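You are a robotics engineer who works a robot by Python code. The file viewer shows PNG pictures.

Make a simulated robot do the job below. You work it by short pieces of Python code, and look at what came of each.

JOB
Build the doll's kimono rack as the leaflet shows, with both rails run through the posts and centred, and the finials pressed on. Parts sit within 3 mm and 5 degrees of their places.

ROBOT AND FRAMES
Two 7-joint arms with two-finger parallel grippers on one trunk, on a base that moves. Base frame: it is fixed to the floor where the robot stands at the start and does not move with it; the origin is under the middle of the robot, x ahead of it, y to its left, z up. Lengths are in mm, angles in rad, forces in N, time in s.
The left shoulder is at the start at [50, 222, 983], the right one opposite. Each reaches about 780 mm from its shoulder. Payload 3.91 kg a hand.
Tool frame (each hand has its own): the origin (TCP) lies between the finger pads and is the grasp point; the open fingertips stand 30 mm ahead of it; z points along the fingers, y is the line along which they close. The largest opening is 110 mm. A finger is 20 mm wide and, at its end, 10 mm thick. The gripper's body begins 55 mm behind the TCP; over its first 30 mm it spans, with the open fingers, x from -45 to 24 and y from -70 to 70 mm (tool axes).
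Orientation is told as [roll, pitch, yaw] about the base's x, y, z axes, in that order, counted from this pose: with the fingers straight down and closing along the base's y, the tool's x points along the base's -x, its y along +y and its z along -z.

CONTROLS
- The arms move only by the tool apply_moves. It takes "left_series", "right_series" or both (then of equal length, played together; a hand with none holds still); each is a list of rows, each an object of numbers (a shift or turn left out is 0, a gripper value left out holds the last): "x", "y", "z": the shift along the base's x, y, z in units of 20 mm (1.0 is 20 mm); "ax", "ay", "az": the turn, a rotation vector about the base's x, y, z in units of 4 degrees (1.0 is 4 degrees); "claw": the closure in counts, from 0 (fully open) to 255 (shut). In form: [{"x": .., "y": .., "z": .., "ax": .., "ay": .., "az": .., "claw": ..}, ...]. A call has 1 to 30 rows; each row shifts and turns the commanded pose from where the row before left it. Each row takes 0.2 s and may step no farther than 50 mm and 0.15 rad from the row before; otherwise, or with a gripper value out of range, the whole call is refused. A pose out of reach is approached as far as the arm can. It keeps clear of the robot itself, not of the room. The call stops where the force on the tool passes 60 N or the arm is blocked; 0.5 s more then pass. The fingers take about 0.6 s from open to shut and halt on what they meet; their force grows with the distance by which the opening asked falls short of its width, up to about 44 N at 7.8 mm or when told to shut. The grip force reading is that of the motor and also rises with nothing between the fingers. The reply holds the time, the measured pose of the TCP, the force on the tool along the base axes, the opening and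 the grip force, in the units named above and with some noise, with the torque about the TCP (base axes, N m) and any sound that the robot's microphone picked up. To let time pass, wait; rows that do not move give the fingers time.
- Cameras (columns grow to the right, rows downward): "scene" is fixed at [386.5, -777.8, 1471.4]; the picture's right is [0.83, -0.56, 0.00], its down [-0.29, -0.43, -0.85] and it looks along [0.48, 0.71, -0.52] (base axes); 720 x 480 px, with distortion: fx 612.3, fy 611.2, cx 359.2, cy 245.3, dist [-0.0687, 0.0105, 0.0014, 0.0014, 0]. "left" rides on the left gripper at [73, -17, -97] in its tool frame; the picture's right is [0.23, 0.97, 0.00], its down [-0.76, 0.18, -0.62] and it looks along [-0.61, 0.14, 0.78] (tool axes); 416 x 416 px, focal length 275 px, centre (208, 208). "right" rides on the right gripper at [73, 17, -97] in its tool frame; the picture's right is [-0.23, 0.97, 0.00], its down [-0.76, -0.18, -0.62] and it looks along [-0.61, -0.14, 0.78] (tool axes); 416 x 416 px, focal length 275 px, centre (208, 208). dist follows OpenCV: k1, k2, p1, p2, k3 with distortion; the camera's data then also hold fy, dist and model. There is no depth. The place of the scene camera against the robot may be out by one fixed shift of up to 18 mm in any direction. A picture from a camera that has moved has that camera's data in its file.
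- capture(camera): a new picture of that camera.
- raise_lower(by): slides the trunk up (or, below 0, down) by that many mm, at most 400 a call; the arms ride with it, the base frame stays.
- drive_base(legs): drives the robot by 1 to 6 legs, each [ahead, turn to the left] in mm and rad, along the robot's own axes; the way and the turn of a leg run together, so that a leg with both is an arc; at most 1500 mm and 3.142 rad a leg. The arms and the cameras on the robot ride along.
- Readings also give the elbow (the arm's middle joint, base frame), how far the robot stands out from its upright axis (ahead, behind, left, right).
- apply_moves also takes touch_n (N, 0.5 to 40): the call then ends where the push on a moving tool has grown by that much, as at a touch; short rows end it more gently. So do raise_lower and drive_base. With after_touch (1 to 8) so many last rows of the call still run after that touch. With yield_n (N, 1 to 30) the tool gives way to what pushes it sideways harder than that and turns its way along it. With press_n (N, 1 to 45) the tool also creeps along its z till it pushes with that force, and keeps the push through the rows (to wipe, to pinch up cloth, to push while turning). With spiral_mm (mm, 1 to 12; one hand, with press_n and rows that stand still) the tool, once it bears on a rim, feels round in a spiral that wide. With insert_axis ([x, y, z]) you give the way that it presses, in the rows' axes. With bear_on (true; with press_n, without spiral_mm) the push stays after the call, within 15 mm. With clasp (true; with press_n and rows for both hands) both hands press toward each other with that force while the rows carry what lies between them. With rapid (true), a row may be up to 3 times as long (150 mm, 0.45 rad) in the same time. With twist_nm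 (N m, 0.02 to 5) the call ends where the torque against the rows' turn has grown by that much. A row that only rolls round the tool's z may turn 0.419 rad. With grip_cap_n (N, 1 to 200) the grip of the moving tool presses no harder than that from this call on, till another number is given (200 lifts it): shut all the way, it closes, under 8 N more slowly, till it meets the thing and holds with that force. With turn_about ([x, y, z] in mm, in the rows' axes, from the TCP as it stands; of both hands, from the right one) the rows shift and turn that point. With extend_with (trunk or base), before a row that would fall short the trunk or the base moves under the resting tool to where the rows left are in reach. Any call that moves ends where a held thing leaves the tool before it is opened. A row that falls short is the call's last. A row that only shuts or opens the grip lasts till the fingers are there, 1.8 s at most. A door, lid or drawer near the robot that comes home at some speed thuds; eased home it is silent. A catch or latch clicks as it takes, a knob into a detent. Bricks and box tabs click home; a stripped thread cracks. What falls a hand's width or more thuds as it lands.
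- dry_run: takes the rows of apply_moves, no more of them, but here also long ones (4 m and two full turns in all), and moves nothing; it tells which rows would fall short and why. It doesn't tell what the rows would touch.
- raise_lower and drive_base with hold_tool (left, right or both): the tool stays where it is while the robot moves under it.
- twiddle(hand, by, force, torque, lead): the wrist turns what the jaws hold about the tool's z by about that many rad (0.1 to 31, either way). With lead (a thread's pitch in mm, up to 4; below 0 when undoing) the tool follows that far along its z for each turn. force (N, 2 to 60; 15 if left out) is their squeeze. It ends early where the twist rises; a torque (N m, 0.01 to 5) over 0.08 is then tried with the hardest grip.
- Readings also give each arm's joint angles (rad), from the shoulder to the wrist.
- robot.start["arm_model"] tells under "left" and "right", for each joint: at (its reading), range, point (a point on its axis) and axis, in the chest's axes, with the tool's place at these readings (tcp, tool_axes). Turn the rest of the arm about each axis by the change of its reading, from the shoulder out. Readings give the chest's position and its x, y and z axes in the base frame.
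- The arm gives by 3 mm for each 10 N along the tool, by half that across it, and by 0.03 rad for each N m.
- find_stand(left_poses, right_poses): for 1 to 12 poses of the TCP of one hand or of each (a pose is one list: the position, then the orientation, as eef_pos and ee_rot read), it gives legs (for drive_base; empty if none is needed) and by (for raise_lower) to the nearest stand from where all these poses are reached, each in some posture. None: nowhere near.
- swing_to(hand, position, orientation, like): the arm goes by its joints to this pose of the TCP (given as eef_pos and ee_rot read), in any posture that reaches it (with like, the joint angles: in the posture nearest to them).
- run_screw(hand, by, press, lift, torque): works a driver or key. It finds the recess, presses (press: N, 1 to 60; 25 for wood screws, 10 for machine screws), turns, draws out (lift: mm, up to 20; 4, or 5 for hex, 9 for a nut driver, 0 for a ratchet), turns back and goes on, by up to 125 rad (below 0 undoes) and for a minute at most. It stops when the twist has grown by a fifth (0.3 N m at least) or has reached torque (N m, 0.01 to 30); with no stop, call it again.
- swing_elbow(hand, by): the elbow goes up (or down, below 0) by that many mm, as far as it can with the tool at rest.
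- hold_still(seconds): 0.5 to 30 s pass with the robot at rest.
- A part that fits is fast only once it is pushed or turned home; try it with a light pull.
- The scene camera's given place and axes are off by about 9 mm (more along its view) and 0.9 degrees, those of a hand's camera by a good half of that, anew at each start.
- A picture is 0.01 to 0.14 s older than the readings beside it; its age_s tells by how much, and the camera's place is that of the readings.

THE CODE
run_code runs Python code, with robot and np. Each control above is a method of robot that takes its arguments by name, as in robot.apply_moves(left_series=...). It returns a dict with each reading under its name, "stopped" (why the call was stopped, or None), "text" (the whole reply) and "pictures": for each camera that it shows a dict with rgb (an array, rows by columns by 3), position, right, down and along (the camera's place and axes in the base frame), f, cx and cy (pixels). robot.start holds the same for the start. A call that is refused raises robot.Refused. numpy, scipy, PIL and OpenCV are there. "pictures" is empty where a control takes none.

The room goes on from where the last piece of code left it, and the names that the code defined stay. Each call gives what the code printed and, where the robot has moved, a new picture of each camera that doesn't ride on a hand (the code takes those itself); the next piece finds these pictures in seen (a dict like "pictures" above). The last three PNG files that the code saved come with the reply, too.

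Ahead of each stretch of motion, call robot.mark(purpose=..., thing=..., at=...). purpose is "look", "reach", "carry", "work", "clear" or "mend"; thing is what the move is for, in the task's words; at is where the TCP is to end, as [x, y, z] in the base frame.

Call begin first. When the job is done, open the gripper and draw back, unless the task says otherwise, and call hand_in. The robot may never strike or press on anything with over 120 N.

Request:
begin()

```text
The code runs in /workdir/runs/start0.
t: 0.0
left_eef_pos: [426.5, 314.8, 1019.5]
left_ee_rot: [0.0, -0.001, -0.001]
left_force: [-0.1, 0.2, -0.1]
left_wrist_torque: [-0.01, -0.04, 0.01]
left_gripper_width: 109.8
left_finger_force: 0.1
left_joint angles: [-0.428, 2.386, 0.634, 1.538, 2.293, -1.627, 0.421]
left_elbow: [156.6, 414.9, 1180.2]
right_eef_pos: [400.4, -43.8, 994.1]
right_ee_rot: [-0.001, -0.001, 0.0]
right_force: [0.8, -0.5, -0.3]
right_wrist_torque: [0.03, -0.03, -0.01]
right_gripper_width: 109.9
right_finger_force: 0.2
right_joint angles: [1.803, 0.302, -1.19, 1.573, -1.325, 2.011, -1.773]
right_elbow: [328.7, -291.4, 1057.0]
trunk travel left (down, up): [-225.0, 257.0]
robot x, y, heading: [-1.7, -0.3, 0.002]
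stands out: [471.0, 293.0, 491.0, 360.0]
chest position: [0.2, -1.0, 983.5]
chest axes: [[1.0, 0.0, 0.0], [0.0, 1.0, 0.0], [0.0, 0.0, 1.0]]
at 0 s; pictures: scene
```

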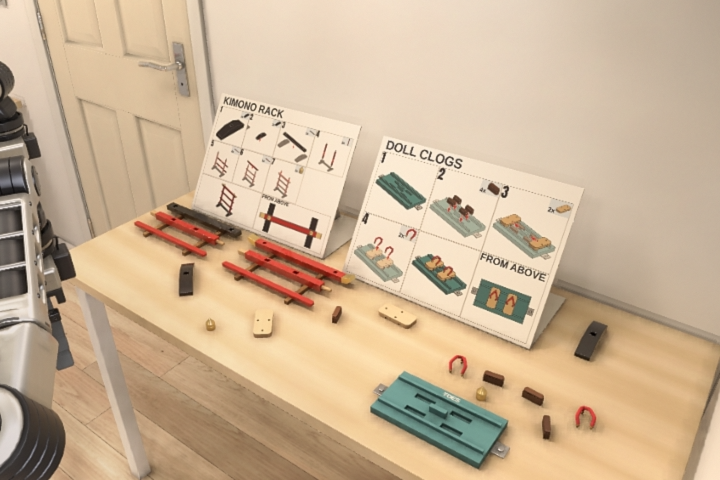

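```python
import numpy as np, cv2, json
from PIL import Image
print(robot.start.keys())
for k,v in robot.start.items():
    if k not in ('pictures',): print(k, v)
P={}
for c in ('scene','left','right'):
    r=robot.capture(camera=c)
    p=r['pictures'][c]
    P[c]=p
    print(c,{k:v for k,v in p.items() if k!='rgb'})
Image.fromarray(P['scene']['rgb']).resize((2160,1440),Image.LANCZOS).save('scene.png')
Image.fromarray(P['left']['rgb']).resize((832,832),Image.LANCZOS).save('left.png')
Image.fromarray(P['right']['rgb']).resize((832,832),Image.LANCZOS).save('right.png')
```

```text
dict_keys(['stopped', 'text', 't', 'left_eef_pos', 'left_ee_rot', 'left_force', 'left_wrist_torque', 'left_gripper_width', 'left_finger_force', 'left_joint angles', 'left_elbow', 'right_eef_pos', 'right_ee_rot', 'right_force', 'right_wrist_torque', 'right_gripper_width', 'right_finger_force', 'right_joint angles', 'right_elbow', 'trunk travel left (down, up)', 'robot x, y, heading', 'stands out', 'chest position', 'chest axes', 'pictures', 'arm_model'])
stopped None
text t: 0.0
left_eef_pos: [426.5, 314.8, 1019.5]
left_ee_rot: [0.0, -0.001, -0.001]
left_force: [-0.1, 0.2, -0.1]
left_wrist_torque: [-0.01, -0.04, 0.01]
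left_gripper_width: 109.8
left_finger_force: 0.1
left_joint angles: [-0.428, 2.386, 0.634, 1.538, 2.293, -1.627, 0.421]
left_elbow: [156.6, 414.9, 1180.2]
right_eef_pos: [400.4, -43.8, 994.1]
right_ee_rot: [-0.001, -0.001, 0.0]
right_force: [0.8, -0.5, -0.3]
right_wrist_torque: [0.03, -0.03, -0.01]
right_gripper_width: 109.9
right_finger_force: 0.2
right_joint angles: [1.803, 0.302, -1.19, 1.573, -1.325, 2.011, -1.773]
right_elbow: [328.7, -291.4, 1057.0]
trunk travel left (down, up): [-225.0, 257.0]
robot x, y, heading: [-1.7, -0.3, 0.002]
stands out: [471.0, 293.0, 491.0, 360.0]
chest position: [0.2, -1.0, 983.5]
chest axes: [[1.0, 0.0, 0.0], [0.0, 1.0, 0.0], [0.0, 0.0, 1.0]]
t 0.0
left_eef_pos [426.5, 314.8, 1019.5]
left_ee_rot [0.0, -0.001, -0.001]
left_force [-0.1, 0.2, -0.1]
left_wrist_torque [-0.01, -0.04, 0.01]
left_gripper_width 109.8
left_finger_force 0.1
left_joint angles [-0.428, 2.386, 0.634, 1.538, 2.293, -1.627, 0.421]
left_elbow [156.6, 414.9, 1180.2]
right_eef_pos [400.4, -43.8, 994.1]
right_ee_rot [-0.001, -0.001, 0.0]
right_force [0.8, -0.5, -0.3]
right_wrist_torque [0.03, -0.03, -0.01]
right_gripper_width 109.9
right_finger_force 0.2
right_joint angles [1.803, 0.302, -1.19, 1.573, -1.325, 2.011, -1.773]
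right_elbow [328.7, -291.4, 1057.0]
trunk travel left (down, up) [-225.0, 257.0]
robot x, y, heading [-1.7, -0.3, 0.002]
stands out [471.0, 293.0, 491.0, 360.0]
chest position [0.2, -1.0, 983.5]
chest axes [[1.0, 0.0, 0.0], [0.0, 1.0, 0.0], [0.0, 0.0, 1.0]]
arm_model {'left': {'at': [-0.42848, 2.38656, 0.63286, 1.53781, 2.29371, -1.62595, 0.42115], 'range': [[-1.15192, 2.96706], [-0.40143, 2.56563], [-2.56563, 2.56563], [0.03491, 2.51327], [-2.86234, 2.86234], [-2.00713, 2.00713], [-3.00197, 3.00197]], 'point': [[50.0, 157.8, 0.0], [50.0, 222.2, 0.0], [77.0, 283.4, 59.1], [158.1, 417.6, 197.8], [247.5, 394.0, 216.1], [426.0, 314.1, 227.0], [426.0, 314.1, 172.0]], 'axis': [[0.0, -1.0, 0.0], [0.9096, 0.0, -0.4155], [-0.3026, -0.6853, -0.6624], [0.3083, 0.5872, -0.7484], [-0.9114, 0.4079, -0.0554], [-0.4085, -0.9128, -0.0005], [-0.0004, -0.0003, 1.0]], 'slides': [False, False, False, False, False, False, False], 'tcp': [426.1, 314.2, 37.0], 'tool_axes': [[-1.0, -0.0004, -0.0004], [-0.0004, 1.0, 0.0003], [0.0004, 0.0003, -1.0]]}, 'right': {'at': [1.80223, 0.30212, -1.18944, 1.57254, -1.3254, 2.00992, -1.77308], 'range': [[-1.15192, 2.96706], [-0.40143, 2.56563], [-2.56563, 2.56563], [0.03491, 2.51327], [-2.86234, 2.86234], [-2.00713, 2.00713], [-3.00197, 3.00197]], 'point': [[50.0, -157.8, 0.0], [50.0, -222.2, 0.0], [133.0, -248.8, 19.6], [330.2, -293.1, 73.7], [365.6, -217.3, 117.3], [401.1, -43.6, 200.6], [401.1, -43.6, 145.6]], 'axis': [[0.0, -1.0, 0.0], [0.2294, 0.0, -0.9733], [0.9293, -0.2975, 0.2191], [-0.3207, -0.3553, 0.878], [0.1817, 0.8867, 0.4252], [-0.9796, 0.2007, 0.0], [0.0, 0.0, -1.0]], 'slides': [False, False, False, False, False, False, False], 'tcp': [401.1, -43.6, 10.6], 'tool_axes': [[-1.0, -0.0001, 0.0], [-0.0001, 1.0, 0.0], [0.0, 0.0, -1.0]]}}
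scene {'position': array([ 386.5, -777.8, 1471.4]), 'right': array([ 0.8272, -0.5618,  0.    ]), 'down': array([-0.2931, -0.4315, -0.8532]), 'along': array([ 0.4793,  0.7058, -0.5216]), 'f': 612.3, 'cx': 359.2, 'cy': 245.3, 'fy': 611.2, 'dist': array([-0.0687,  0.0105,  0.0014,  0.0014,  0.    ]), 'model': 'radial', 'age_s': 0.089}
left {'position': array([ 353.8,  295.7, 1118.1]), 'right': array([-2.262e-01,  9.741e-01, -7.000e-04]), 'down': array([0.7617, 0.1773, 0.6233]), 'along': array([ 0.6073,  0.1405, -0.782 ]), 'f': 274.9, 'cx': 208.0, 'cy': 208.0, 'age_s': 0.025}
right {'position': array([ 328.3,  -27.4, 1090. ]), 'right': array([ 2.283e-01,  9.736e-01, -9.000e-04]), 'down': array([ 0.7623, -0.1782,  0.6221]), 'along': array([ 0.6055, -0.1427, -0.7829]), 'f': 274.9, 'cx': 208.0, 'cy': 208.0, 'age_s': 0.039}
at 0 s; pictures: left.png, right.png
```

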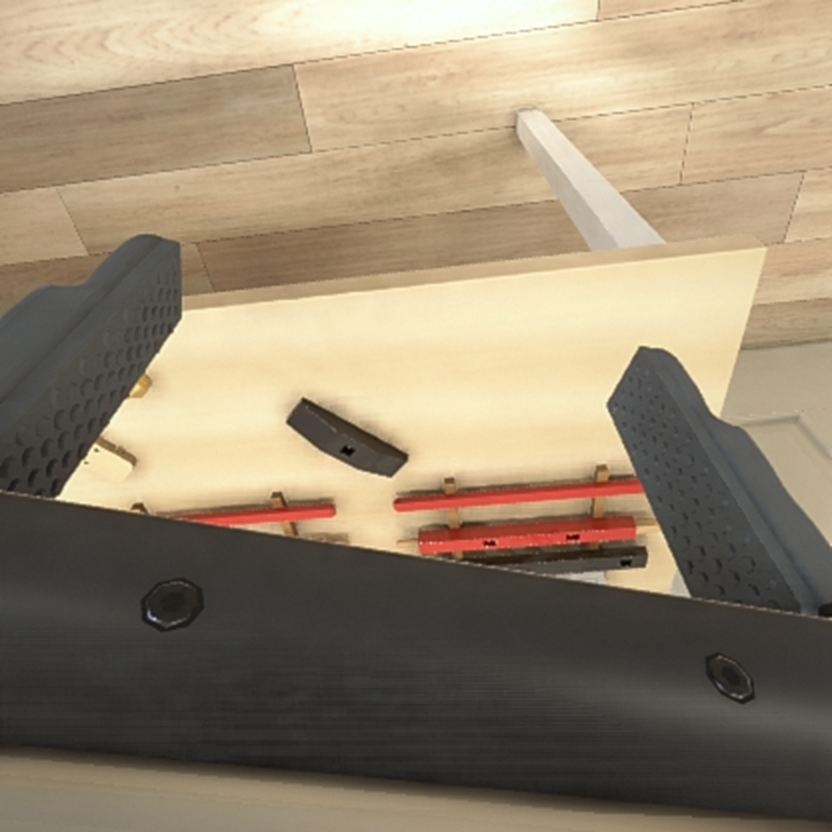

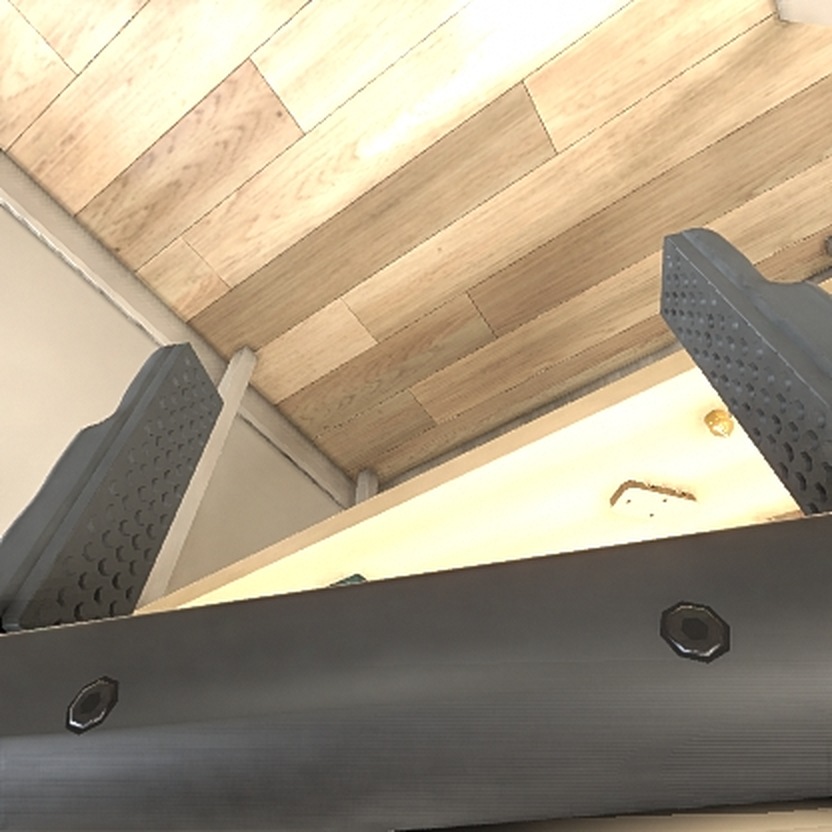

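```python
def crop(rgb,x0,y0,x1,y1,s,name):
    im=Image.fromarray(rgb).crop((x0,y0,x1,y1)).resize((int((x1-x0)*s),int((y1-y0)*s)),Image.BICUBIC); im.save(name)
ims=[robot.capture(camera='scene')['pictures']['scene']['rgb'].astype(float) for i in range(12)]
S0=np.clip(np.mean(ims,0),0,255).astype(np.uint8)
crop(S0,185,85,370,265,6,'a.png')
crop(S0,120,190,370,350,5,'b.png')
crop(S0,360,290,640,480,4,'c.png')
```

```text
at 0 s; pictures: a.png, b.png, c.png
```

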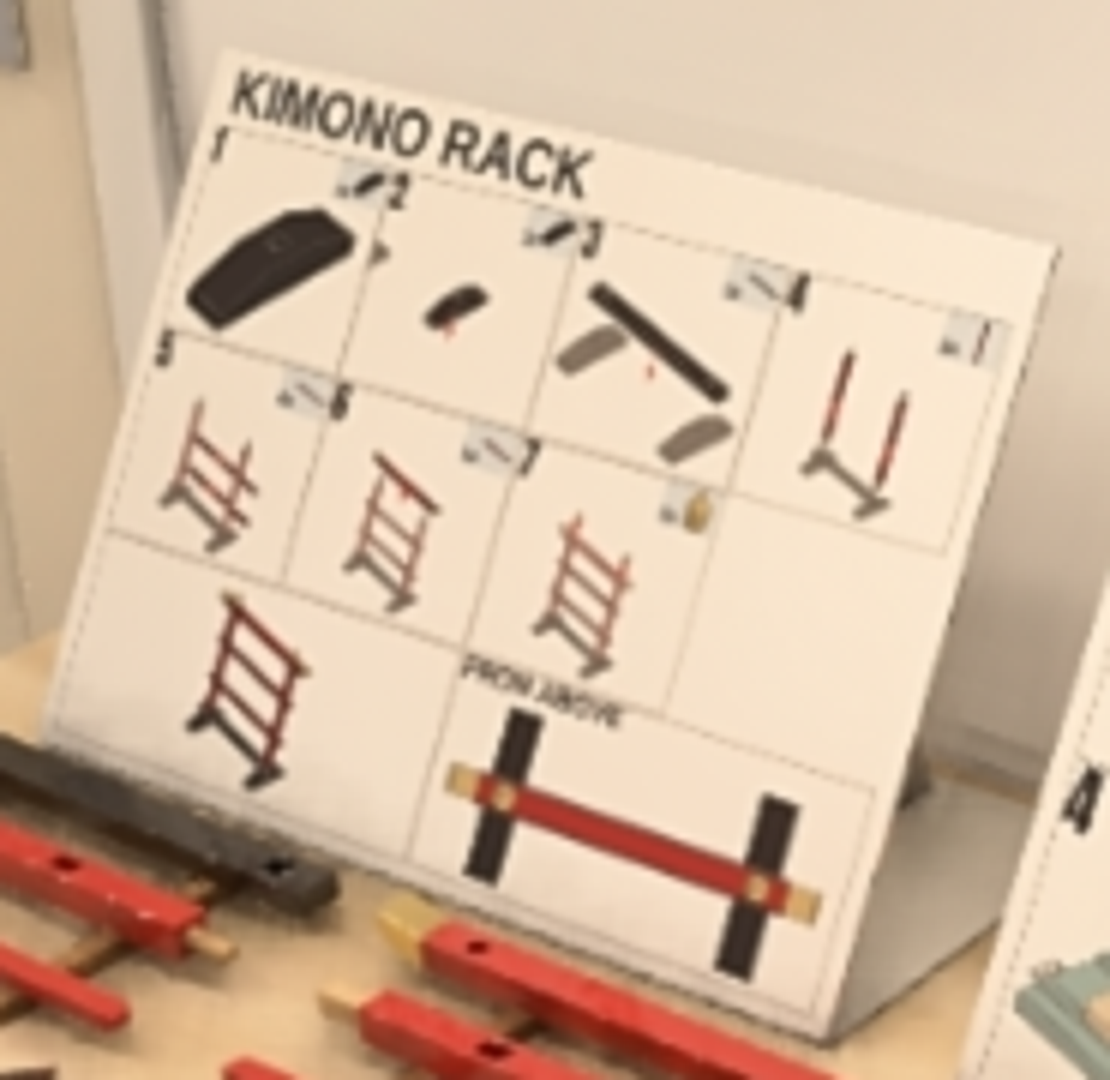

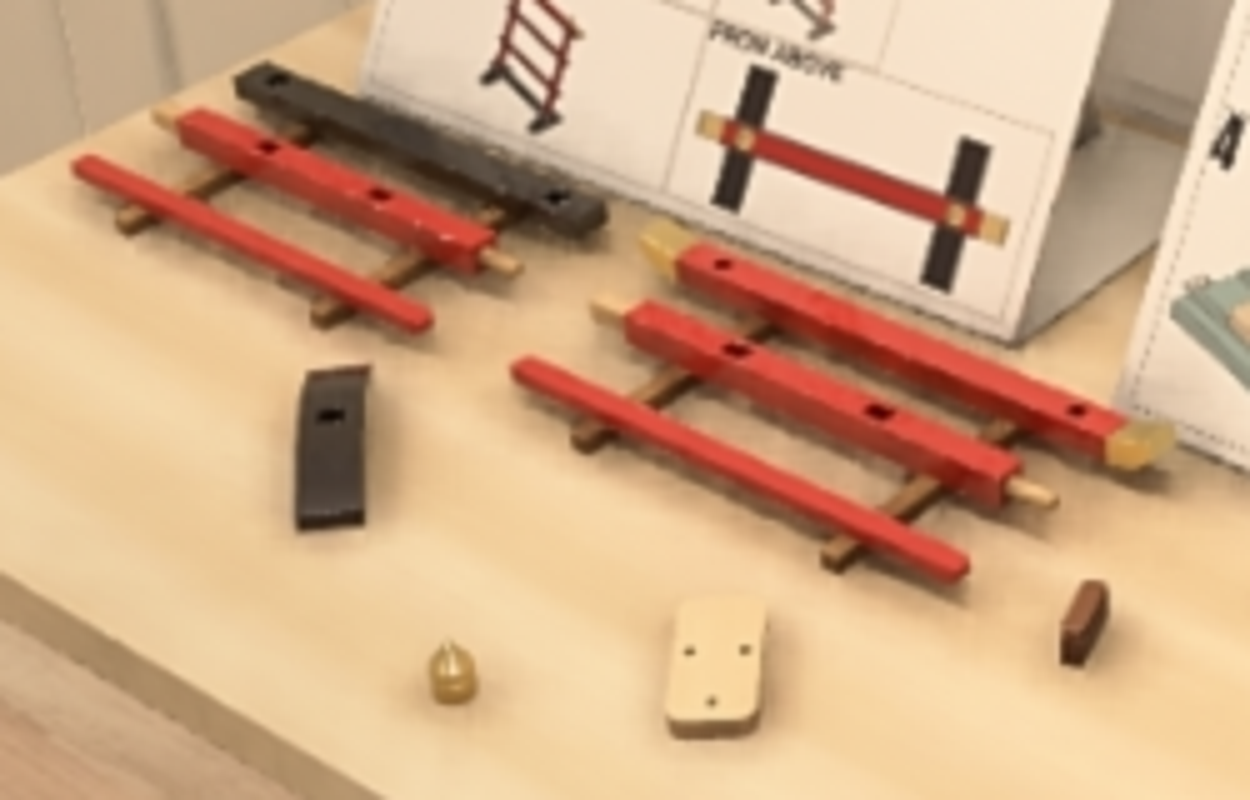

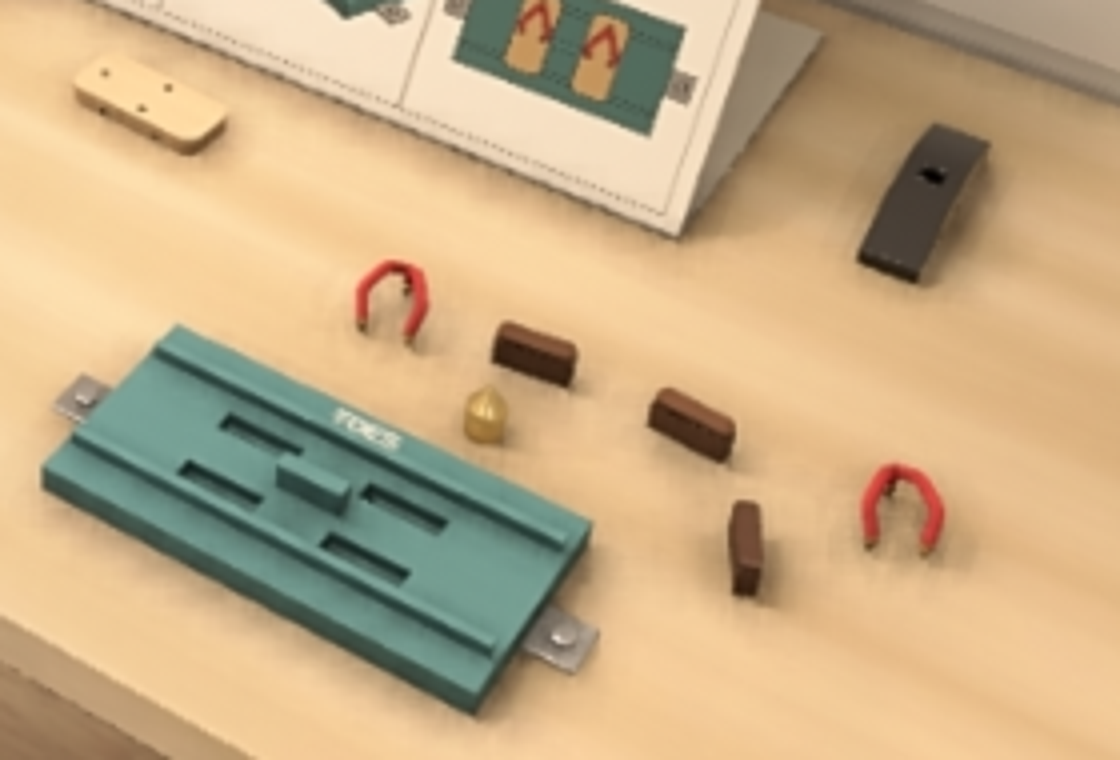

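```python
def ray(p,u,v):
    if 'dist' in p:
        K=np.array([[p['f'],0,p['cx']],[0,p.get('fy',p['f']),p['cy']],[0,0,1]])
        x,y=cv2.undistortPoints(np.array([[[u,v]]],float),K,np.array(p['dist'],float))[0,0]
    else:
        x,y=(u-p['cx'])/p['f'],(v-p['cy'])/p['f']
    d=np.array(p['along'])+x*np.array(p['right'])+y*np.array(p['down'])
    return np.array(p['position'],float),d/np.linalg.norm(d)
def onz(p,u,v,z):
    o,d=ray(p,u,v); return o+d*(z-o[2])/d[2]
def tri(obs):
    A=np.zeros((3,3));b=np.zeros(3);rs=[]
    for p,u,v in obs:
        o,d=ray(p,u,v);M=np.eye(3)-np.outer(d,d);A+=M;b+=M@o;rs.append((o,M))
    X=np.linalg.solve(A,b)
    return X,[round(float(np.linalg.norm(M@(X-o))),1) for o,M in rs]
def proj(p,X):
    X=np.atleast_2d(np.array(X,float))-p['position']
    x=X@p['right']/(X@p['along']);y=X@p['down']/(X@p['along'])
    if 'dist' in p:
        k1,k2,p1,p2,k3=p['dist'];r2=x*x+y*y;g=1+k1*r2+k2*r2*r2+k3*r2**3
        x,y=x*g+2*p1*x*y+p2*(r2+2*x*x),y*g+p1*(r2+2*y*y)+2*p2*x*y
    return np.stack([p['f']*x+p['cx'],p.get('fy',p['f'])*y+p['cy']],1)
np.set_printoptions(precision=1,suppress=True)
S=dict(P['scene']);S['rgb']=S0
L0=P['left'];R0=P['right']
print('foot hole',tri([(S,120+330/5,190+414/5),(L0,347/2,451/2)]))
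print('finial',tri([(S,120+453/5,190+677/5),(R0,719/2,422/2)]))
print('post hole a',tri([(S,120+267/5,190+147/5),(L0,573/2,537/2)]))
print('post hole b',tri([(S,120+378/5,190+193/5),(L0,490/2,543/2)]))
print('tie hole',tri([(S,120+277/5,190+79/5),(L0,627/2,562/2)]))
print('table corner',tri([(S,68,250),(L0,766/2,248/2)]))
print('clog hole',tri([(S,120+711/5,190+701/5),(R0,629/2,501/2)]))
```

```text
foot hole (array([684.6, 309.3, 754.6]), [3.2, 3.2])
finial (array([671.1, 153.7, 724.7]), [4.2, 4.2])
post hole a (array([741.6, 545.8, 759.6]), [5.0, 5.0])
post hole b (array([768.3, 467.6, 761.4]), [4.2, 4.2])
tie hole (array([772.4, 621.2, 755. ]), [4.8, 4.8])
table corner (array([471.6, 589.3, 723. ]), [23.6, 23.6])
clog hole (array([745.3,  77.5, 731.5]), [4.7, 4.7])
at 0 s; pictures: none, as the robot has not moved
```

```python
def topview(p,z,xr,yr,s,name=None,grid=50):
    # image: up = +x, left = +y
    xs=np.arange(xr[1],xr[0],-1/s);ys=np.arange(yr[1],yr[0],-1/s)
    X,Y=np.meshgrid(xs,ys,indexing='ij')
    pts=np.stack([X.ravel(),Y.ravel(),np.full(X.size,z)],1)
    uv=proj(p,pts).astype(np.float32)
    uv[(pts-p['position'])@p['along']<=0]=-10
    im=cv2.remap(p['rgb'],uv[:,0].reshape(X.shape),uv[:,1].reshape(X.shape),cv2.INTER_CUBIC)
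    im=np.ascontiguousarray(im)
    if grid:
        ov=im.copy()
        for x in np.arange(np.ceil(xr[0]/grid)*grid,xr[1],grid):
            r=int(round((xr[1]-x)*s));cv2.line(ov,(0,r),(im.shape[1],r),(0,90,255),1);cv2.putText(im,str(int(x)),(2,r-2),0,0.4,(0,0,255),1);cv2.putText(ov,str(int(x)),(2,r-2),0,0.4,(0,0,255),1)
        for y in np.arange(np.ceil(yr[0]/grid)*grid,yr[1],grid):
            c=int(round((yr[1]-y)*s));cv2.line(ov,(c,0),(c,im.shape[0]),(0,90,255),1);cv2.putText(im,str(int(y)),(c+2,12),0,0.4,(0,0,255),1);cv2.putText(ov,str(int(y)),(c+2,12),0,0.4,(0,0,255),1)
        im=cv2.addWeighted(im,0.7,ov,0.3,0)
    if name: Image.fromarray(im).save(name)
    return im
topview(S,728,(450,1250),(-750,800),1.2,'a.png');
topview(L0,728,(450,950),(0,800),2,'b.png');
```

```text
at 0 s; pictures: a.png, b.png
```

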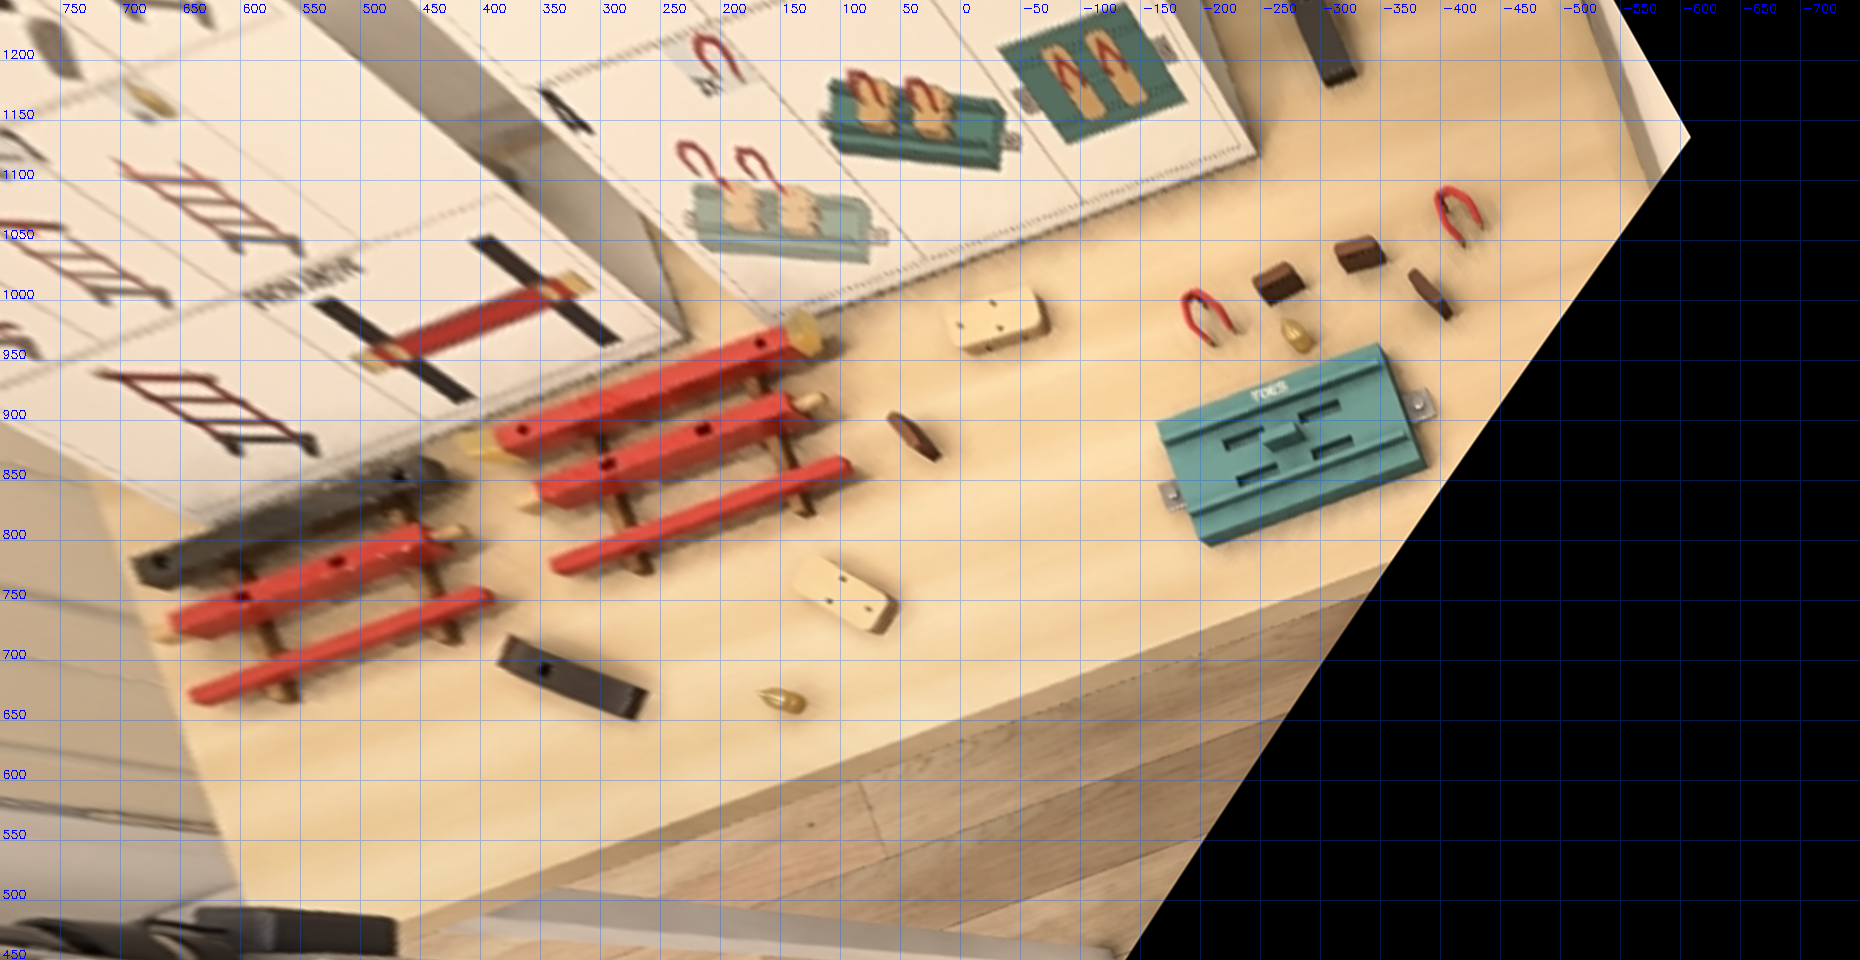

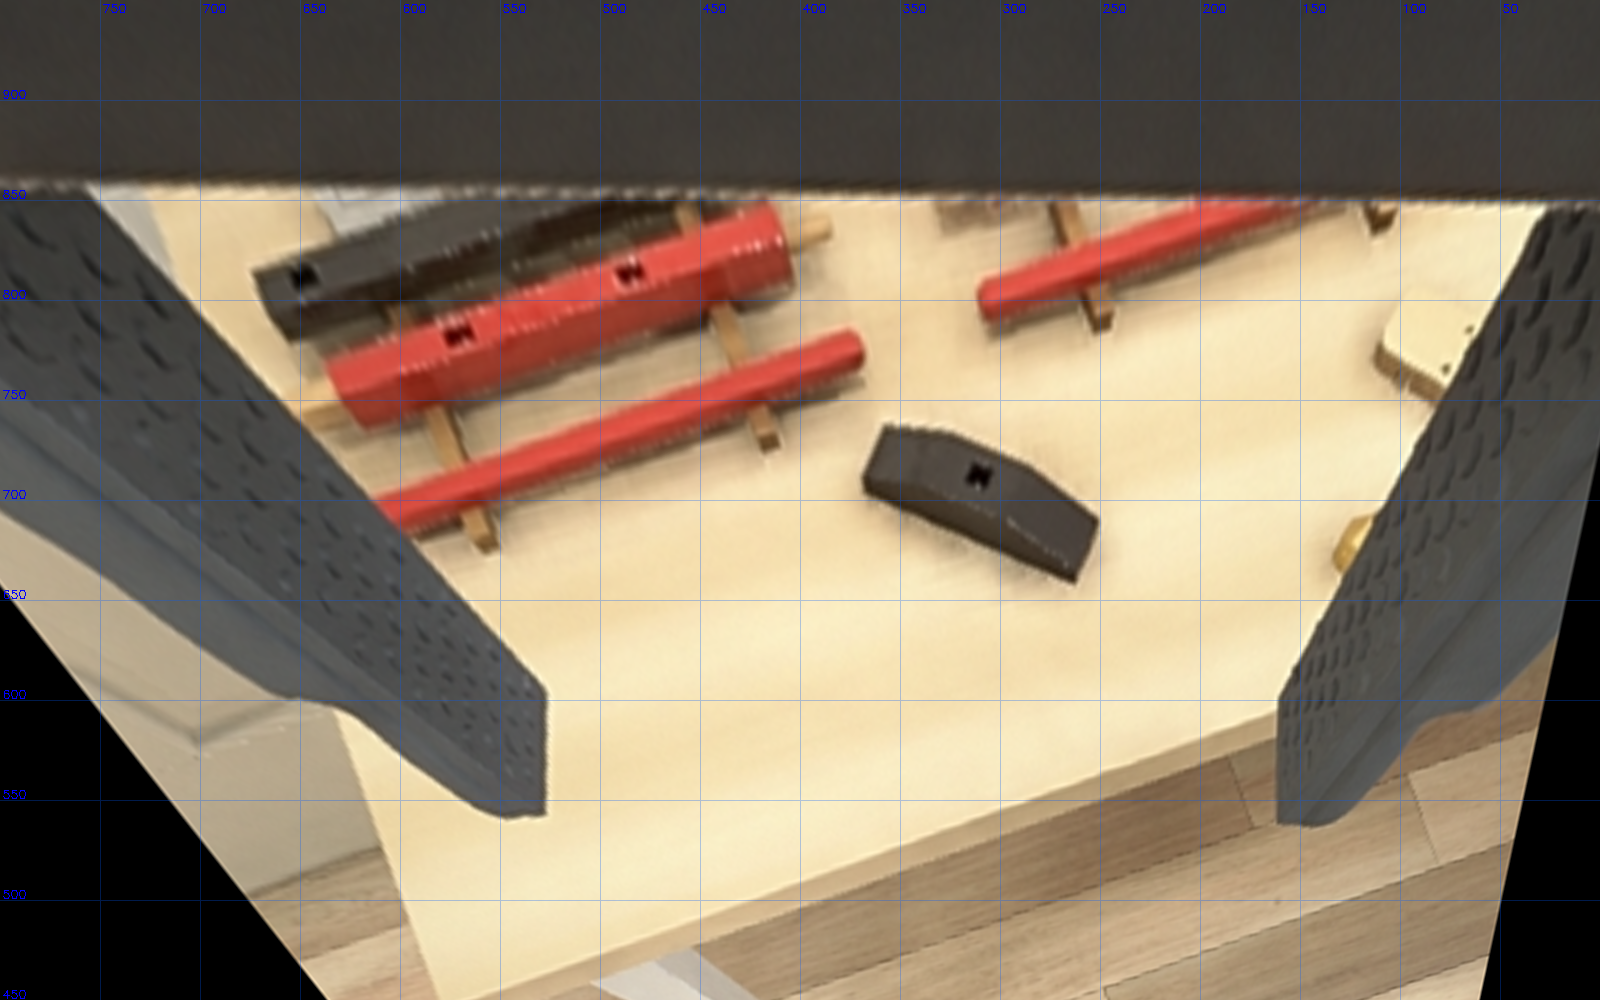

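```python
from scipy.spatial.transform import Rotation as Rot
print('L leg foot',onz(L0,265,57,0), onz(L0,258,62,0))
print('R leg foot front',onz(R0,122,176,0),'back',onz(R0,183,237,0))
print('wall base',onz(R0,0,75,0),onz(R0,100,166,0),onz(R0,172,240,0))
print('back wall',onz(R0,230,225,0),onz(R0,335,175,0))
print('thing top right',onz(R0,390,10,0),onz(R0,415,13,0))
print('left: door base',onz(L0,380,174,0),onz(L0,415,170,0))
print('edge L',onz(L0,383,124,728),onz(L0,95,153,728))
print('edge R',onz(R0,345,183,728),onz(R0,100,300,728))
print('edge S',onz(S,110,299,728),onz(S,390,464,728))
print('footB',onz(S,360+932/4,290+175/4,753),onz(S,360+888/4,290+272/4,728),onz(S,360+962/4,290+133/4,740))
print('fin2',onz(S,360+486/4,290+430/4,732))
for tgt in ([100,-44,994],[100,0,730],[150,-100,500],[200,-200,400]):
    d=(np.array(tgt)-np.array(robot.start['right_eef_pos']))/20
    n=20
    r=robot.dry_run(right_series=[dict(x=d[0]/n,y=d[1]/n,z=d[2]/n)]*n)
    print(tgt,r['text'])
print(r.keys())
```

```text
L leg foot [495.  539.4   0. ] [516.1 520.2   0. ]
R leg foot front [ 896.  -571.2    0. ] back [1339.2 -407.4    0. ]
wall base [ 392.7 -825.5    0. ] [ 824.3 -645.9    0. ] [1347.7 -473.8    0. ]
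back wall [1310.6 -138.4    0. ] [1115.3  389.9    0. ]
thing top right [512.  530.4   0. ] [538.9 610.5   0. ]
left: door base [ 837.1 1242.8    0. ] [ 780.7 1389.1    0. ]
edge L [446.2 579.  728. ] [589.6 168.6 728. ]
edge R [608.4 127.2 728. ] [ 814.2 -396.   728. ]
edge S [526.  341.4 728. ] [ 759.  -309.9  728. ]
footB [1226.4 -303.8  753. ] [1182.7 -319.7  728. ] [1279.4 -283.4  740. ]
fin2 [ 961.8 -290.   732. ]
[100, -44, 994] right hand would fall short: row 12, 13, 14, 15, 16, 17, 18, 19, 20 (row 12: the arm would meet the robot's body; short by 6.0 mm and 0.0 rad; no clear posture reaches the last pose from here; it does with the base -200.0 mm ahead and 0.0 to the left; with extend_with the robot looks for a place from which the rows are in reach)
[100, 0, 730] right hand would fall short: row 14, 15, 16, 17, 18, 19, 20 (row 14: the arm would meet the robot's body; short by 17.0 mm and 0.0 rad; no clear posture reaches the last pose from here; it does with the base -100.0 mm ahead and 0.0 to the left; with extend_with the robot looks for a place from which the rows are in reach)
[150, -100, 500] right hand would fall short: row 16, 17, 18, 19, 20 (row 16: the arm would meet the robot's body; short by 5.0 mm and 0.0 rad; no clear posture reaches the last pose from here; it does with the base -100.0 mm ahead and 0.0 to the left and the trunk moved by -150.0; with extend_with the robot looks for a place from which the rows are in reach)
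[200, -200, 400] right hand would fall short: row 16, 17, 18, 19, 20 (row 16: the arm would meet the robot's body; short by 15.0 mm and 0.0 rad; no clear posture reaches the last pose from here; it does with the base -200.0 mm ahead and 0.0 to the left; with extend_with the robot looks for a place from which the rows are in reach)
dict_keys(['stopped', 'text', 'right hand would fall short', 'pictures'])
at 0 s; pictures: scene
```

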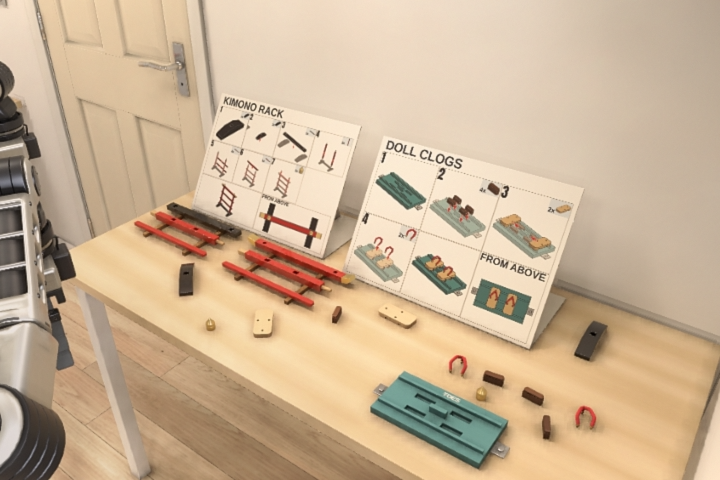

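```python
TH=0.345
C0=np.array([446.2,579.0,0]);Uv=np.array([np.sin(TH),-np.cos(TH),0]);Wv=np.array([np.cos(TH),np.sin(TH),0]);Zv=np.array([0,0,1.])
def T2B(u,w,z): return C0+u*Uv+w*Wv+z*Zv
def B2T(p): d=np.array(p,float)-C0; return np.array([d@Uv,d@Wv,d[2]])
for n,p in dict(footB=[1226,-304,753],fin2=[962,-290,732],legL=[505,530,0],legR=[896,-571,0],wall=[393,-825,0],wall2=[1348,-474,0],robot=[0,0,0],footA=[685,309,754],fin1=[671,145,730]).items(): print(n,B2T(p))
R0m=np.array([[-1,0,0],[0,1,0],[0,0,-1.]])
def rpy2R(r): return Rot.from_euler('xyz',r).as_matrix()@R0m
def R2rpy(R): return Rot.from_matrix(R@R0m.T).as_euler('xyz')
def mkR(z,y):
    z=np.array(z,float);z/=np.linalg.norm(z);y=np.array(y,float);y=y-z*(y@z);y/=np.linalg.norm(y)
    return np.stack([np.cross(y,z),y,z],1)
for tilt in (0,0.4,0.7):
    R=mkR(-Zv*np.cos(tilt)+Wv*np.sin(tilt),-Uv)
    r=robot.find_stand(right_poses=[[1226,-304,765]+list(R2rpy(R))])
    print(tilt,r['text'])
    r=robot.find_stand(left_poses=[[1226,-304,765]+list(R2rpy(R))])
    print(tilt,'L',r['text'])
```

```text
footB [1094.7  435.2  753. ]
fin2 [992.2 191.5 732. ]
legL [66.  38.8  0. ]
legR [1234.4   34.4    0. ]
wall [1303.3 -524.9    0. ]
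wall2 [1295.9  492.5    0. ]
robot [ 394.  -615.7    0. ]
footA [334.9 133.4 754. ]
fin1 [484.5  64.8 730. ]
0 legs: [[0.0, -0.405], [571.2, 0.0], [0.0, 1.452]]
by: 0.0
0 L legs: [[0.0, -0.62], [645.2, 0.0], [0.0, -0.428]]
by: 0.0
0.4 legs: [[0.0, -0.278], [546.0, 0.0], [0.0, 0.801]]
by: 0.0
0.4 L legs: [[0.0, -0.405], [571.2, 0.0], [0.0, -0.642]]
by: 0.0
0.7 legs: [[0.0, -0.141], [530.3, 0.0], [0.0, 0.665]]
by: 0.0
0.7 L legs: [[0.0, -0.62], [645.2, 0.0], [0.0, 0.096]]
by: 0.0
at 0 s; pictures: scene
```

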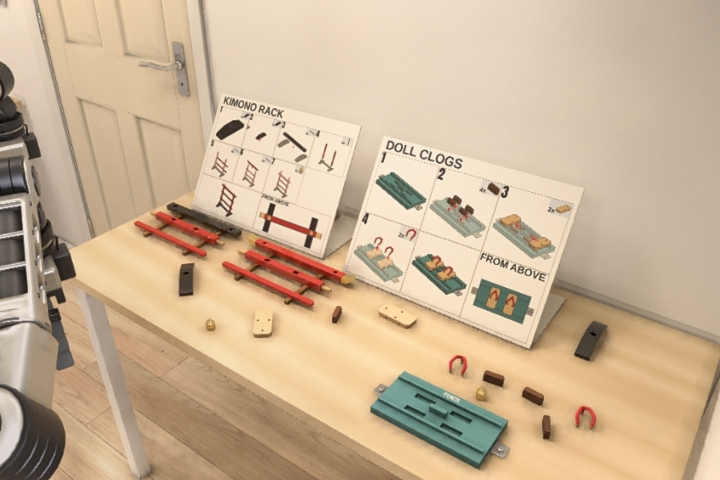

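```python
def endpose(legs,x=-1.7,y=-0.3,h=0.002):
    for a,t in legs:
        if abs(t)<1e-6: x+=a*np.cos(h);y+=a*np.sin(h)
        else: x+=a/t*(np.sin(h+t)-np.sin(h));y-=a/t*(np.cos(h+t)-np.cos(h))
        h+=t
    return x,y,h
for w in (450,500,550,600,650,750,900):
    R=mkR(-Zv,-Uv)
    r=robot.find_stand(right_poses=[list(T2B(700,w,1000))+list(R2rpy(R))])
    if r.get('legs') is not None:
        x,y,h=endpose(r['legs']);print(w,B2T([x,y,0]),round(h-TH,2),r['by'])
    else: print(w,r['text'])
import re
p0=np.array(robot.start['right_eef_pos'])
for z in (1100,900,750,700,600,500,450):
  for y in (0,-120):
    a=np.array([320,y,z]);d=(a-p0)/20
    rows=[dict(x=d[0]/5,y=d[1]/5,z=d[2]/5)]*5+[dict(x=-0.5)]*25
    t=robot.dry_run(right_series=rows)['text']
    m=re.search(r'\(row (\d+): ([^;]*);',t)
    print(z,y,(320-10*(int(m.group(1))-5),m.group(2)) if m else t[:100])
```

```text
450 [ 616.  -219.1    0. ] 1.23 100.0
500 [ 616.  -219.1    0. ] 1.23 100.0
550 [ 616.  -219.1    0. ] 1.23 100.0
600 legs: None
by: None
650 legs: None
by: None
750 legs: None
by: None
900 legs: None
by: None
1100 0 (300, "the arm would meet the robot's body")
1100 -120 (150, "the arm would meet the robot's body")
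900 0 (200, "the arm would meet the robot's body")
900 -120 (200, 'joint 4 at its end (1 is at the shoulder)')
750 0 (160, "the arm would meet the robot's body")
750 -120 (230, 'joint 4 at its end (1 is at the shoulder)')
700 0 (190, "the arm would meet the robot's body")
700 -120 (210, 'joint 4 at its end (1 is at the shoulder)')
600 0 (190, "the arm would meet the robot's body")
600 -120 (190, "the arm would meet the robot's body")
500 0 (250, "the arm would meet the robot's body")
500 -120 (250, "the arm would meet the robot's body")
450 0 (300, "the arm would meet the robot's body")
450 -120 (300, "the arm would meet the robot's body")
at 0 s; pictures: scene
```

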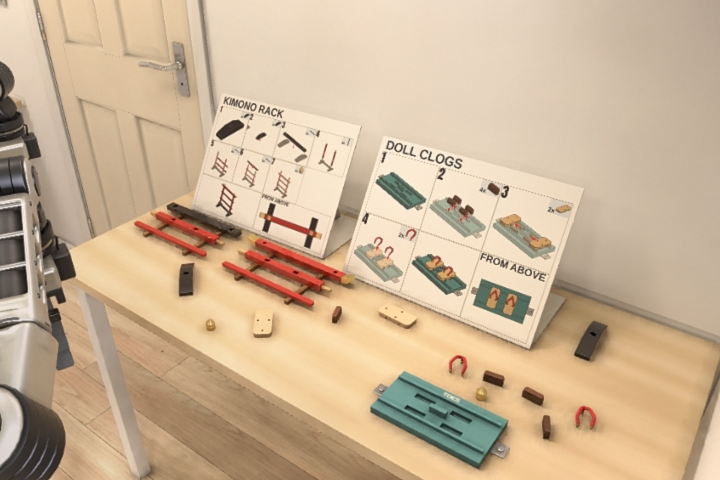

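```python
r=robot.capture(camera='left');print(r.keys());print(r['text'])
ps=[robot.capture(camera='left')['pictures']['left'] for i in range(16)]
np.set_printoptions(precision=4,suppress=True)
print(np.std([p['position'] for p in ps],0),np.mean([p['position'] for p in ps],0),np.std([p['along'] for p in ps],0))
print(np.std([p['rgb'].astype(float) for p in ps],0).mean())
L0=dict(ps[0]);L0['rgb']=np.mean([p['rgb'] for p in ps],0).astype(np.uint8)
for k in ('position','right','down','along'): L0[k]=np.mean([p[k] for p in ps],0)
crop(L0['rgb'],130,180,340,300,7,'a.png')
np.set_printoptions(precision=1,suppress=True)
```

```text
dict_keys(['stopped', 'text', 'taken', 'pictures'])
taken
[0. 0. 0.] [ 353.8  295.7 1118.1] [0. 0. 0.]
5.426679482084975
at 0 s; pictures: a.png
```

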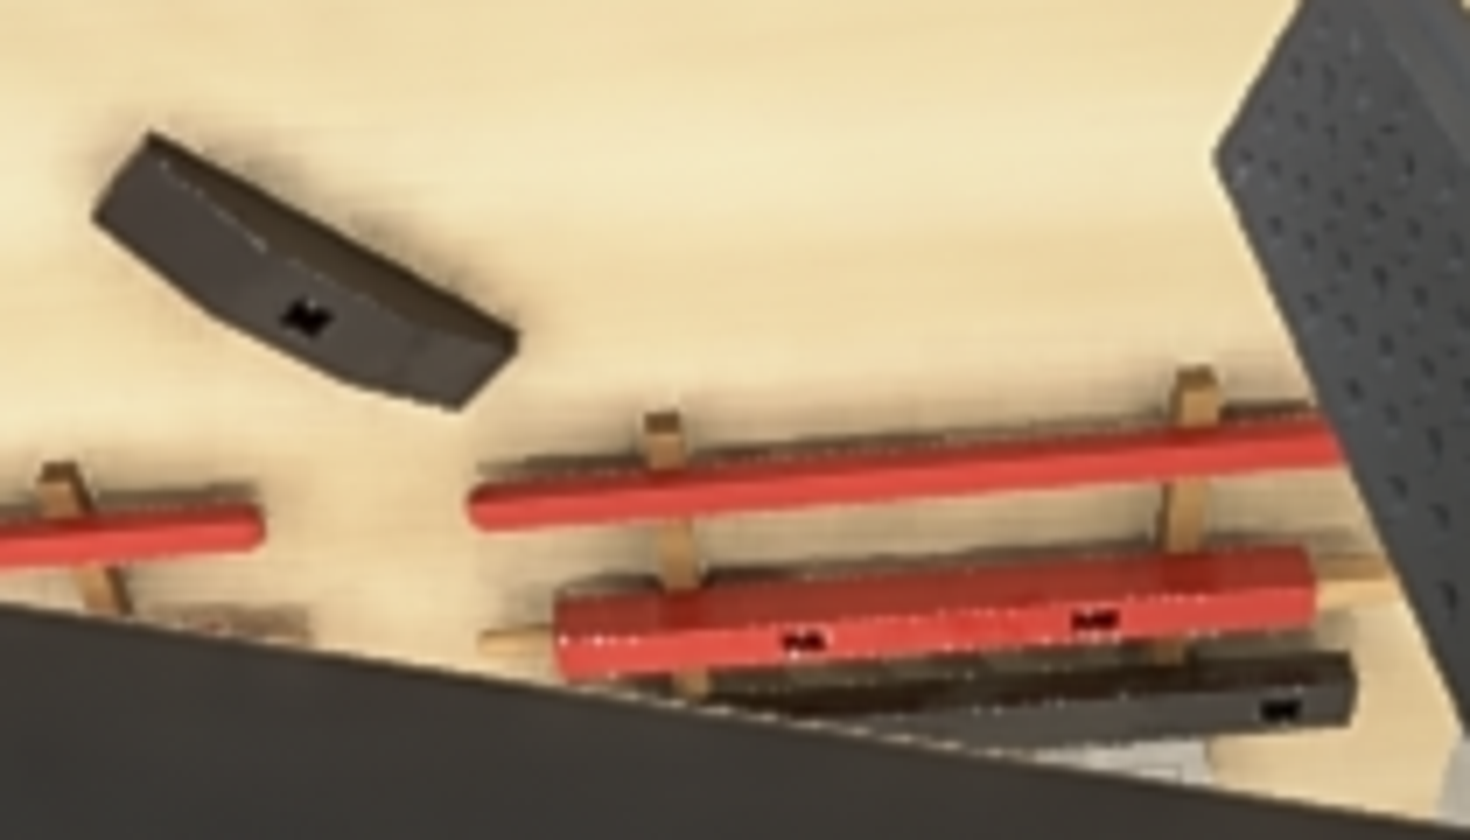

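```python
AM=robot.start['arm_model']
def fk(h,q):
    m=AM[h];T=np.eye(4);pts=[]
    for i in range(7):
        a=np.array(m['axis'][i]);a=a/np.linalg.norm(a);p=np.array(m['point'][i])
        pts.append(T[:3,:3]@p+T[:3,3])
        R=Rot.from_rotvec(a*(q[i]-m['at'][i])).as_matrix()
        E=np.eye(4);E[:3,:3]=R;E[:3,3]=p-R@p;T=T@E
    return T[:3,:3]@np.array(m['tcp'])+T[:3,3],T[:3,:3]@np.array(m['tool_axes']).T,np.array(pts)
def onu(p,uu,vv,u):
    o,d=ray(p,uu,vv);return B2T(o+d*((u-B2T(o)[0])/(d@Uv)))
b=B2T(onz(S,530,348,728));print('clog leaflet br',b,'tr',onu(S,584,188,b[0]),'back',onu(S,565,299,b[0]))
b=B2T(onz(S,322,258,728));print('rack leaflet br',b,'tr',onu(S,361,126,b[0]))
LOG=[]
def show(r,hs=('left','right')):
    global last
    last=r;LOG.append({k:v for k,v in r.items() if k!='pictures'})
    print('t',r.get('t'),'stopped:',r.get('stopped'))
    known={'stopped','text','t','pictures','trunk travel left (down, up)','robot x, y, heading','stands out','chest position','chest axes'}
    for h in hs:
        R=rpy2R(r[h+'_ee_rot']);M=np.stack([Uv,Wv,Zv])
        print(h,'T',B2T(r[h+'_eef_pos']),'z',np.round(M@R[:,2],3).tolist(),'y',np.round(M@R[:,1],3).tolist(),'F',M@np.array(r[h+'_force']),'Tq',np.round(M@np.array(r[h+'_wrist_torque']),2).tolist(),'w',r[h+'_gripper_width'],'g',r[h+'_finger_force'],'\n   elbow',B2T(r[h+'_elbow']),'q',r[h+'_joint angles'])
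    for k,v in r.items():
        if k not in known and not any(k==h+s for h in('left','right') for s in('_eef_pos','_ee_rot','_force','_wrist_torque','_gripper_width','_finger_force','_joint angles','_elbow')): print('  *',k,v)
def snap(c,n=10):
    ps=[robot.capture(camera=c)['pictures'][c] for i in range(n)]
    p=dict(ps[-1]);p['f32']=np.mean([q['rgb'] for q in ps],0).astype(np.float32);p['rgb']=np.clip(p['f32']+0.5,0,255).astype(np.uint8);p['cam']=c
    return p
def save(p,name,s=2.5):
    im=Image.fromarray(p['rgb']);im.resize((int(im.width*s),int(im.height*s)),Image.BICUBIC).save(name)
x,y,h=endpose([[531,-0.745]]);print(B2T([x,y,0]),h-TH)
robot.mark(purpose='reach',thing='far foot of the kimono rack',at=[1226,-304,760])
r=robot.drive_base(legs=[[531,-0.745]]);show(r);print(r['text'])
L1=snap('left');R1=snap('right');save(L1,'a.png');save(R1,'b.png')
```

```text
clog leaflet br [1007.1  360.   728. ] tr [1007.1  505.1  997. ] back [1007.1  539.9  731.9]
rack leaflet br [505.6 374.3 728. ] tr [505.6 523.3 995.9]
[ 734.  -225.8    0. ] -1.088
t 3.3 stopped: None
left T [ 963.3  252.2 1019.5] z [0.0, -0.001, -1.0] y [-0.467, 0.884, -0.001] F [ 0.3 -1.3 -0.3] Tq [-0.0, 0.02, -0.03] w 109.8 g 0.0 
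   elbow [ 677.1  217.2 1181. ] q [-0.429, 2.388, 0.634, 1.538, 2.293, -1.625, 0.422]
right T [1108.5  -77.5  992.2] z [-0.0, 0.001, -1.0] y [-0.466, 0.885, 0.001] F [ 1.1 -0.2 -0.8] Tq [-0.01, 0.01, 0.0] w 109.9 g 0.1 
   elbow [1164.1 -331.3 1056.9] q [1.801, 0.302, -1.19, 1.573, -1.326, 2.009, -1.773]
t: 3.3
left_eef_pos: [1009.3, -242.3, 1019.5]
left_ee_rot: [-0.001, 0.0, -0.74]
left_force: [-1.1, -0.7, -0.3]
left_wrist_torque: [0.02, 0.01, -0.03]
left_gripper_width: 109.8
left_finger_force: 0.0
left_joint angles: [-0.429, 2.388, 0.634, 1.538, 2.293, -1.625, 0.422]
left_elbow: [879.6, 15.3, 1181.0]
right_eef_pos: [748.2, -490.4, 992.2]
right_ee_rot: [0.001, 0.0, -0.741]
right_force: [0.2, -1.1, -0.8]
right_wrist_torque: [0.01, 0.01, 0.0]
right_gripper_width: 109.9
right_finger_force: 0.1
right_joint angles: [1.801, 0.302, -1.19, 1.573, -1.326, 2.009, -1.773]
right_elbow: [528.1, -628.6, 1056.9]
trunk travel left (down, up): [-225.0, 257.0]
robot x, y, heading: [483.9, -188.0, -0.742]
stands out: [471.0, 293.0, 490.0, 360.0]
chest position: [482.5, -188.6, 982.5]
chest axes: [[0.7379, -0.6749, -0.0002], [0.6749, 0.7379, 0.0001], [0.0001, -0.0002, 1.0]]
at 3 s; pictures: scene, a.png, b.png
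```

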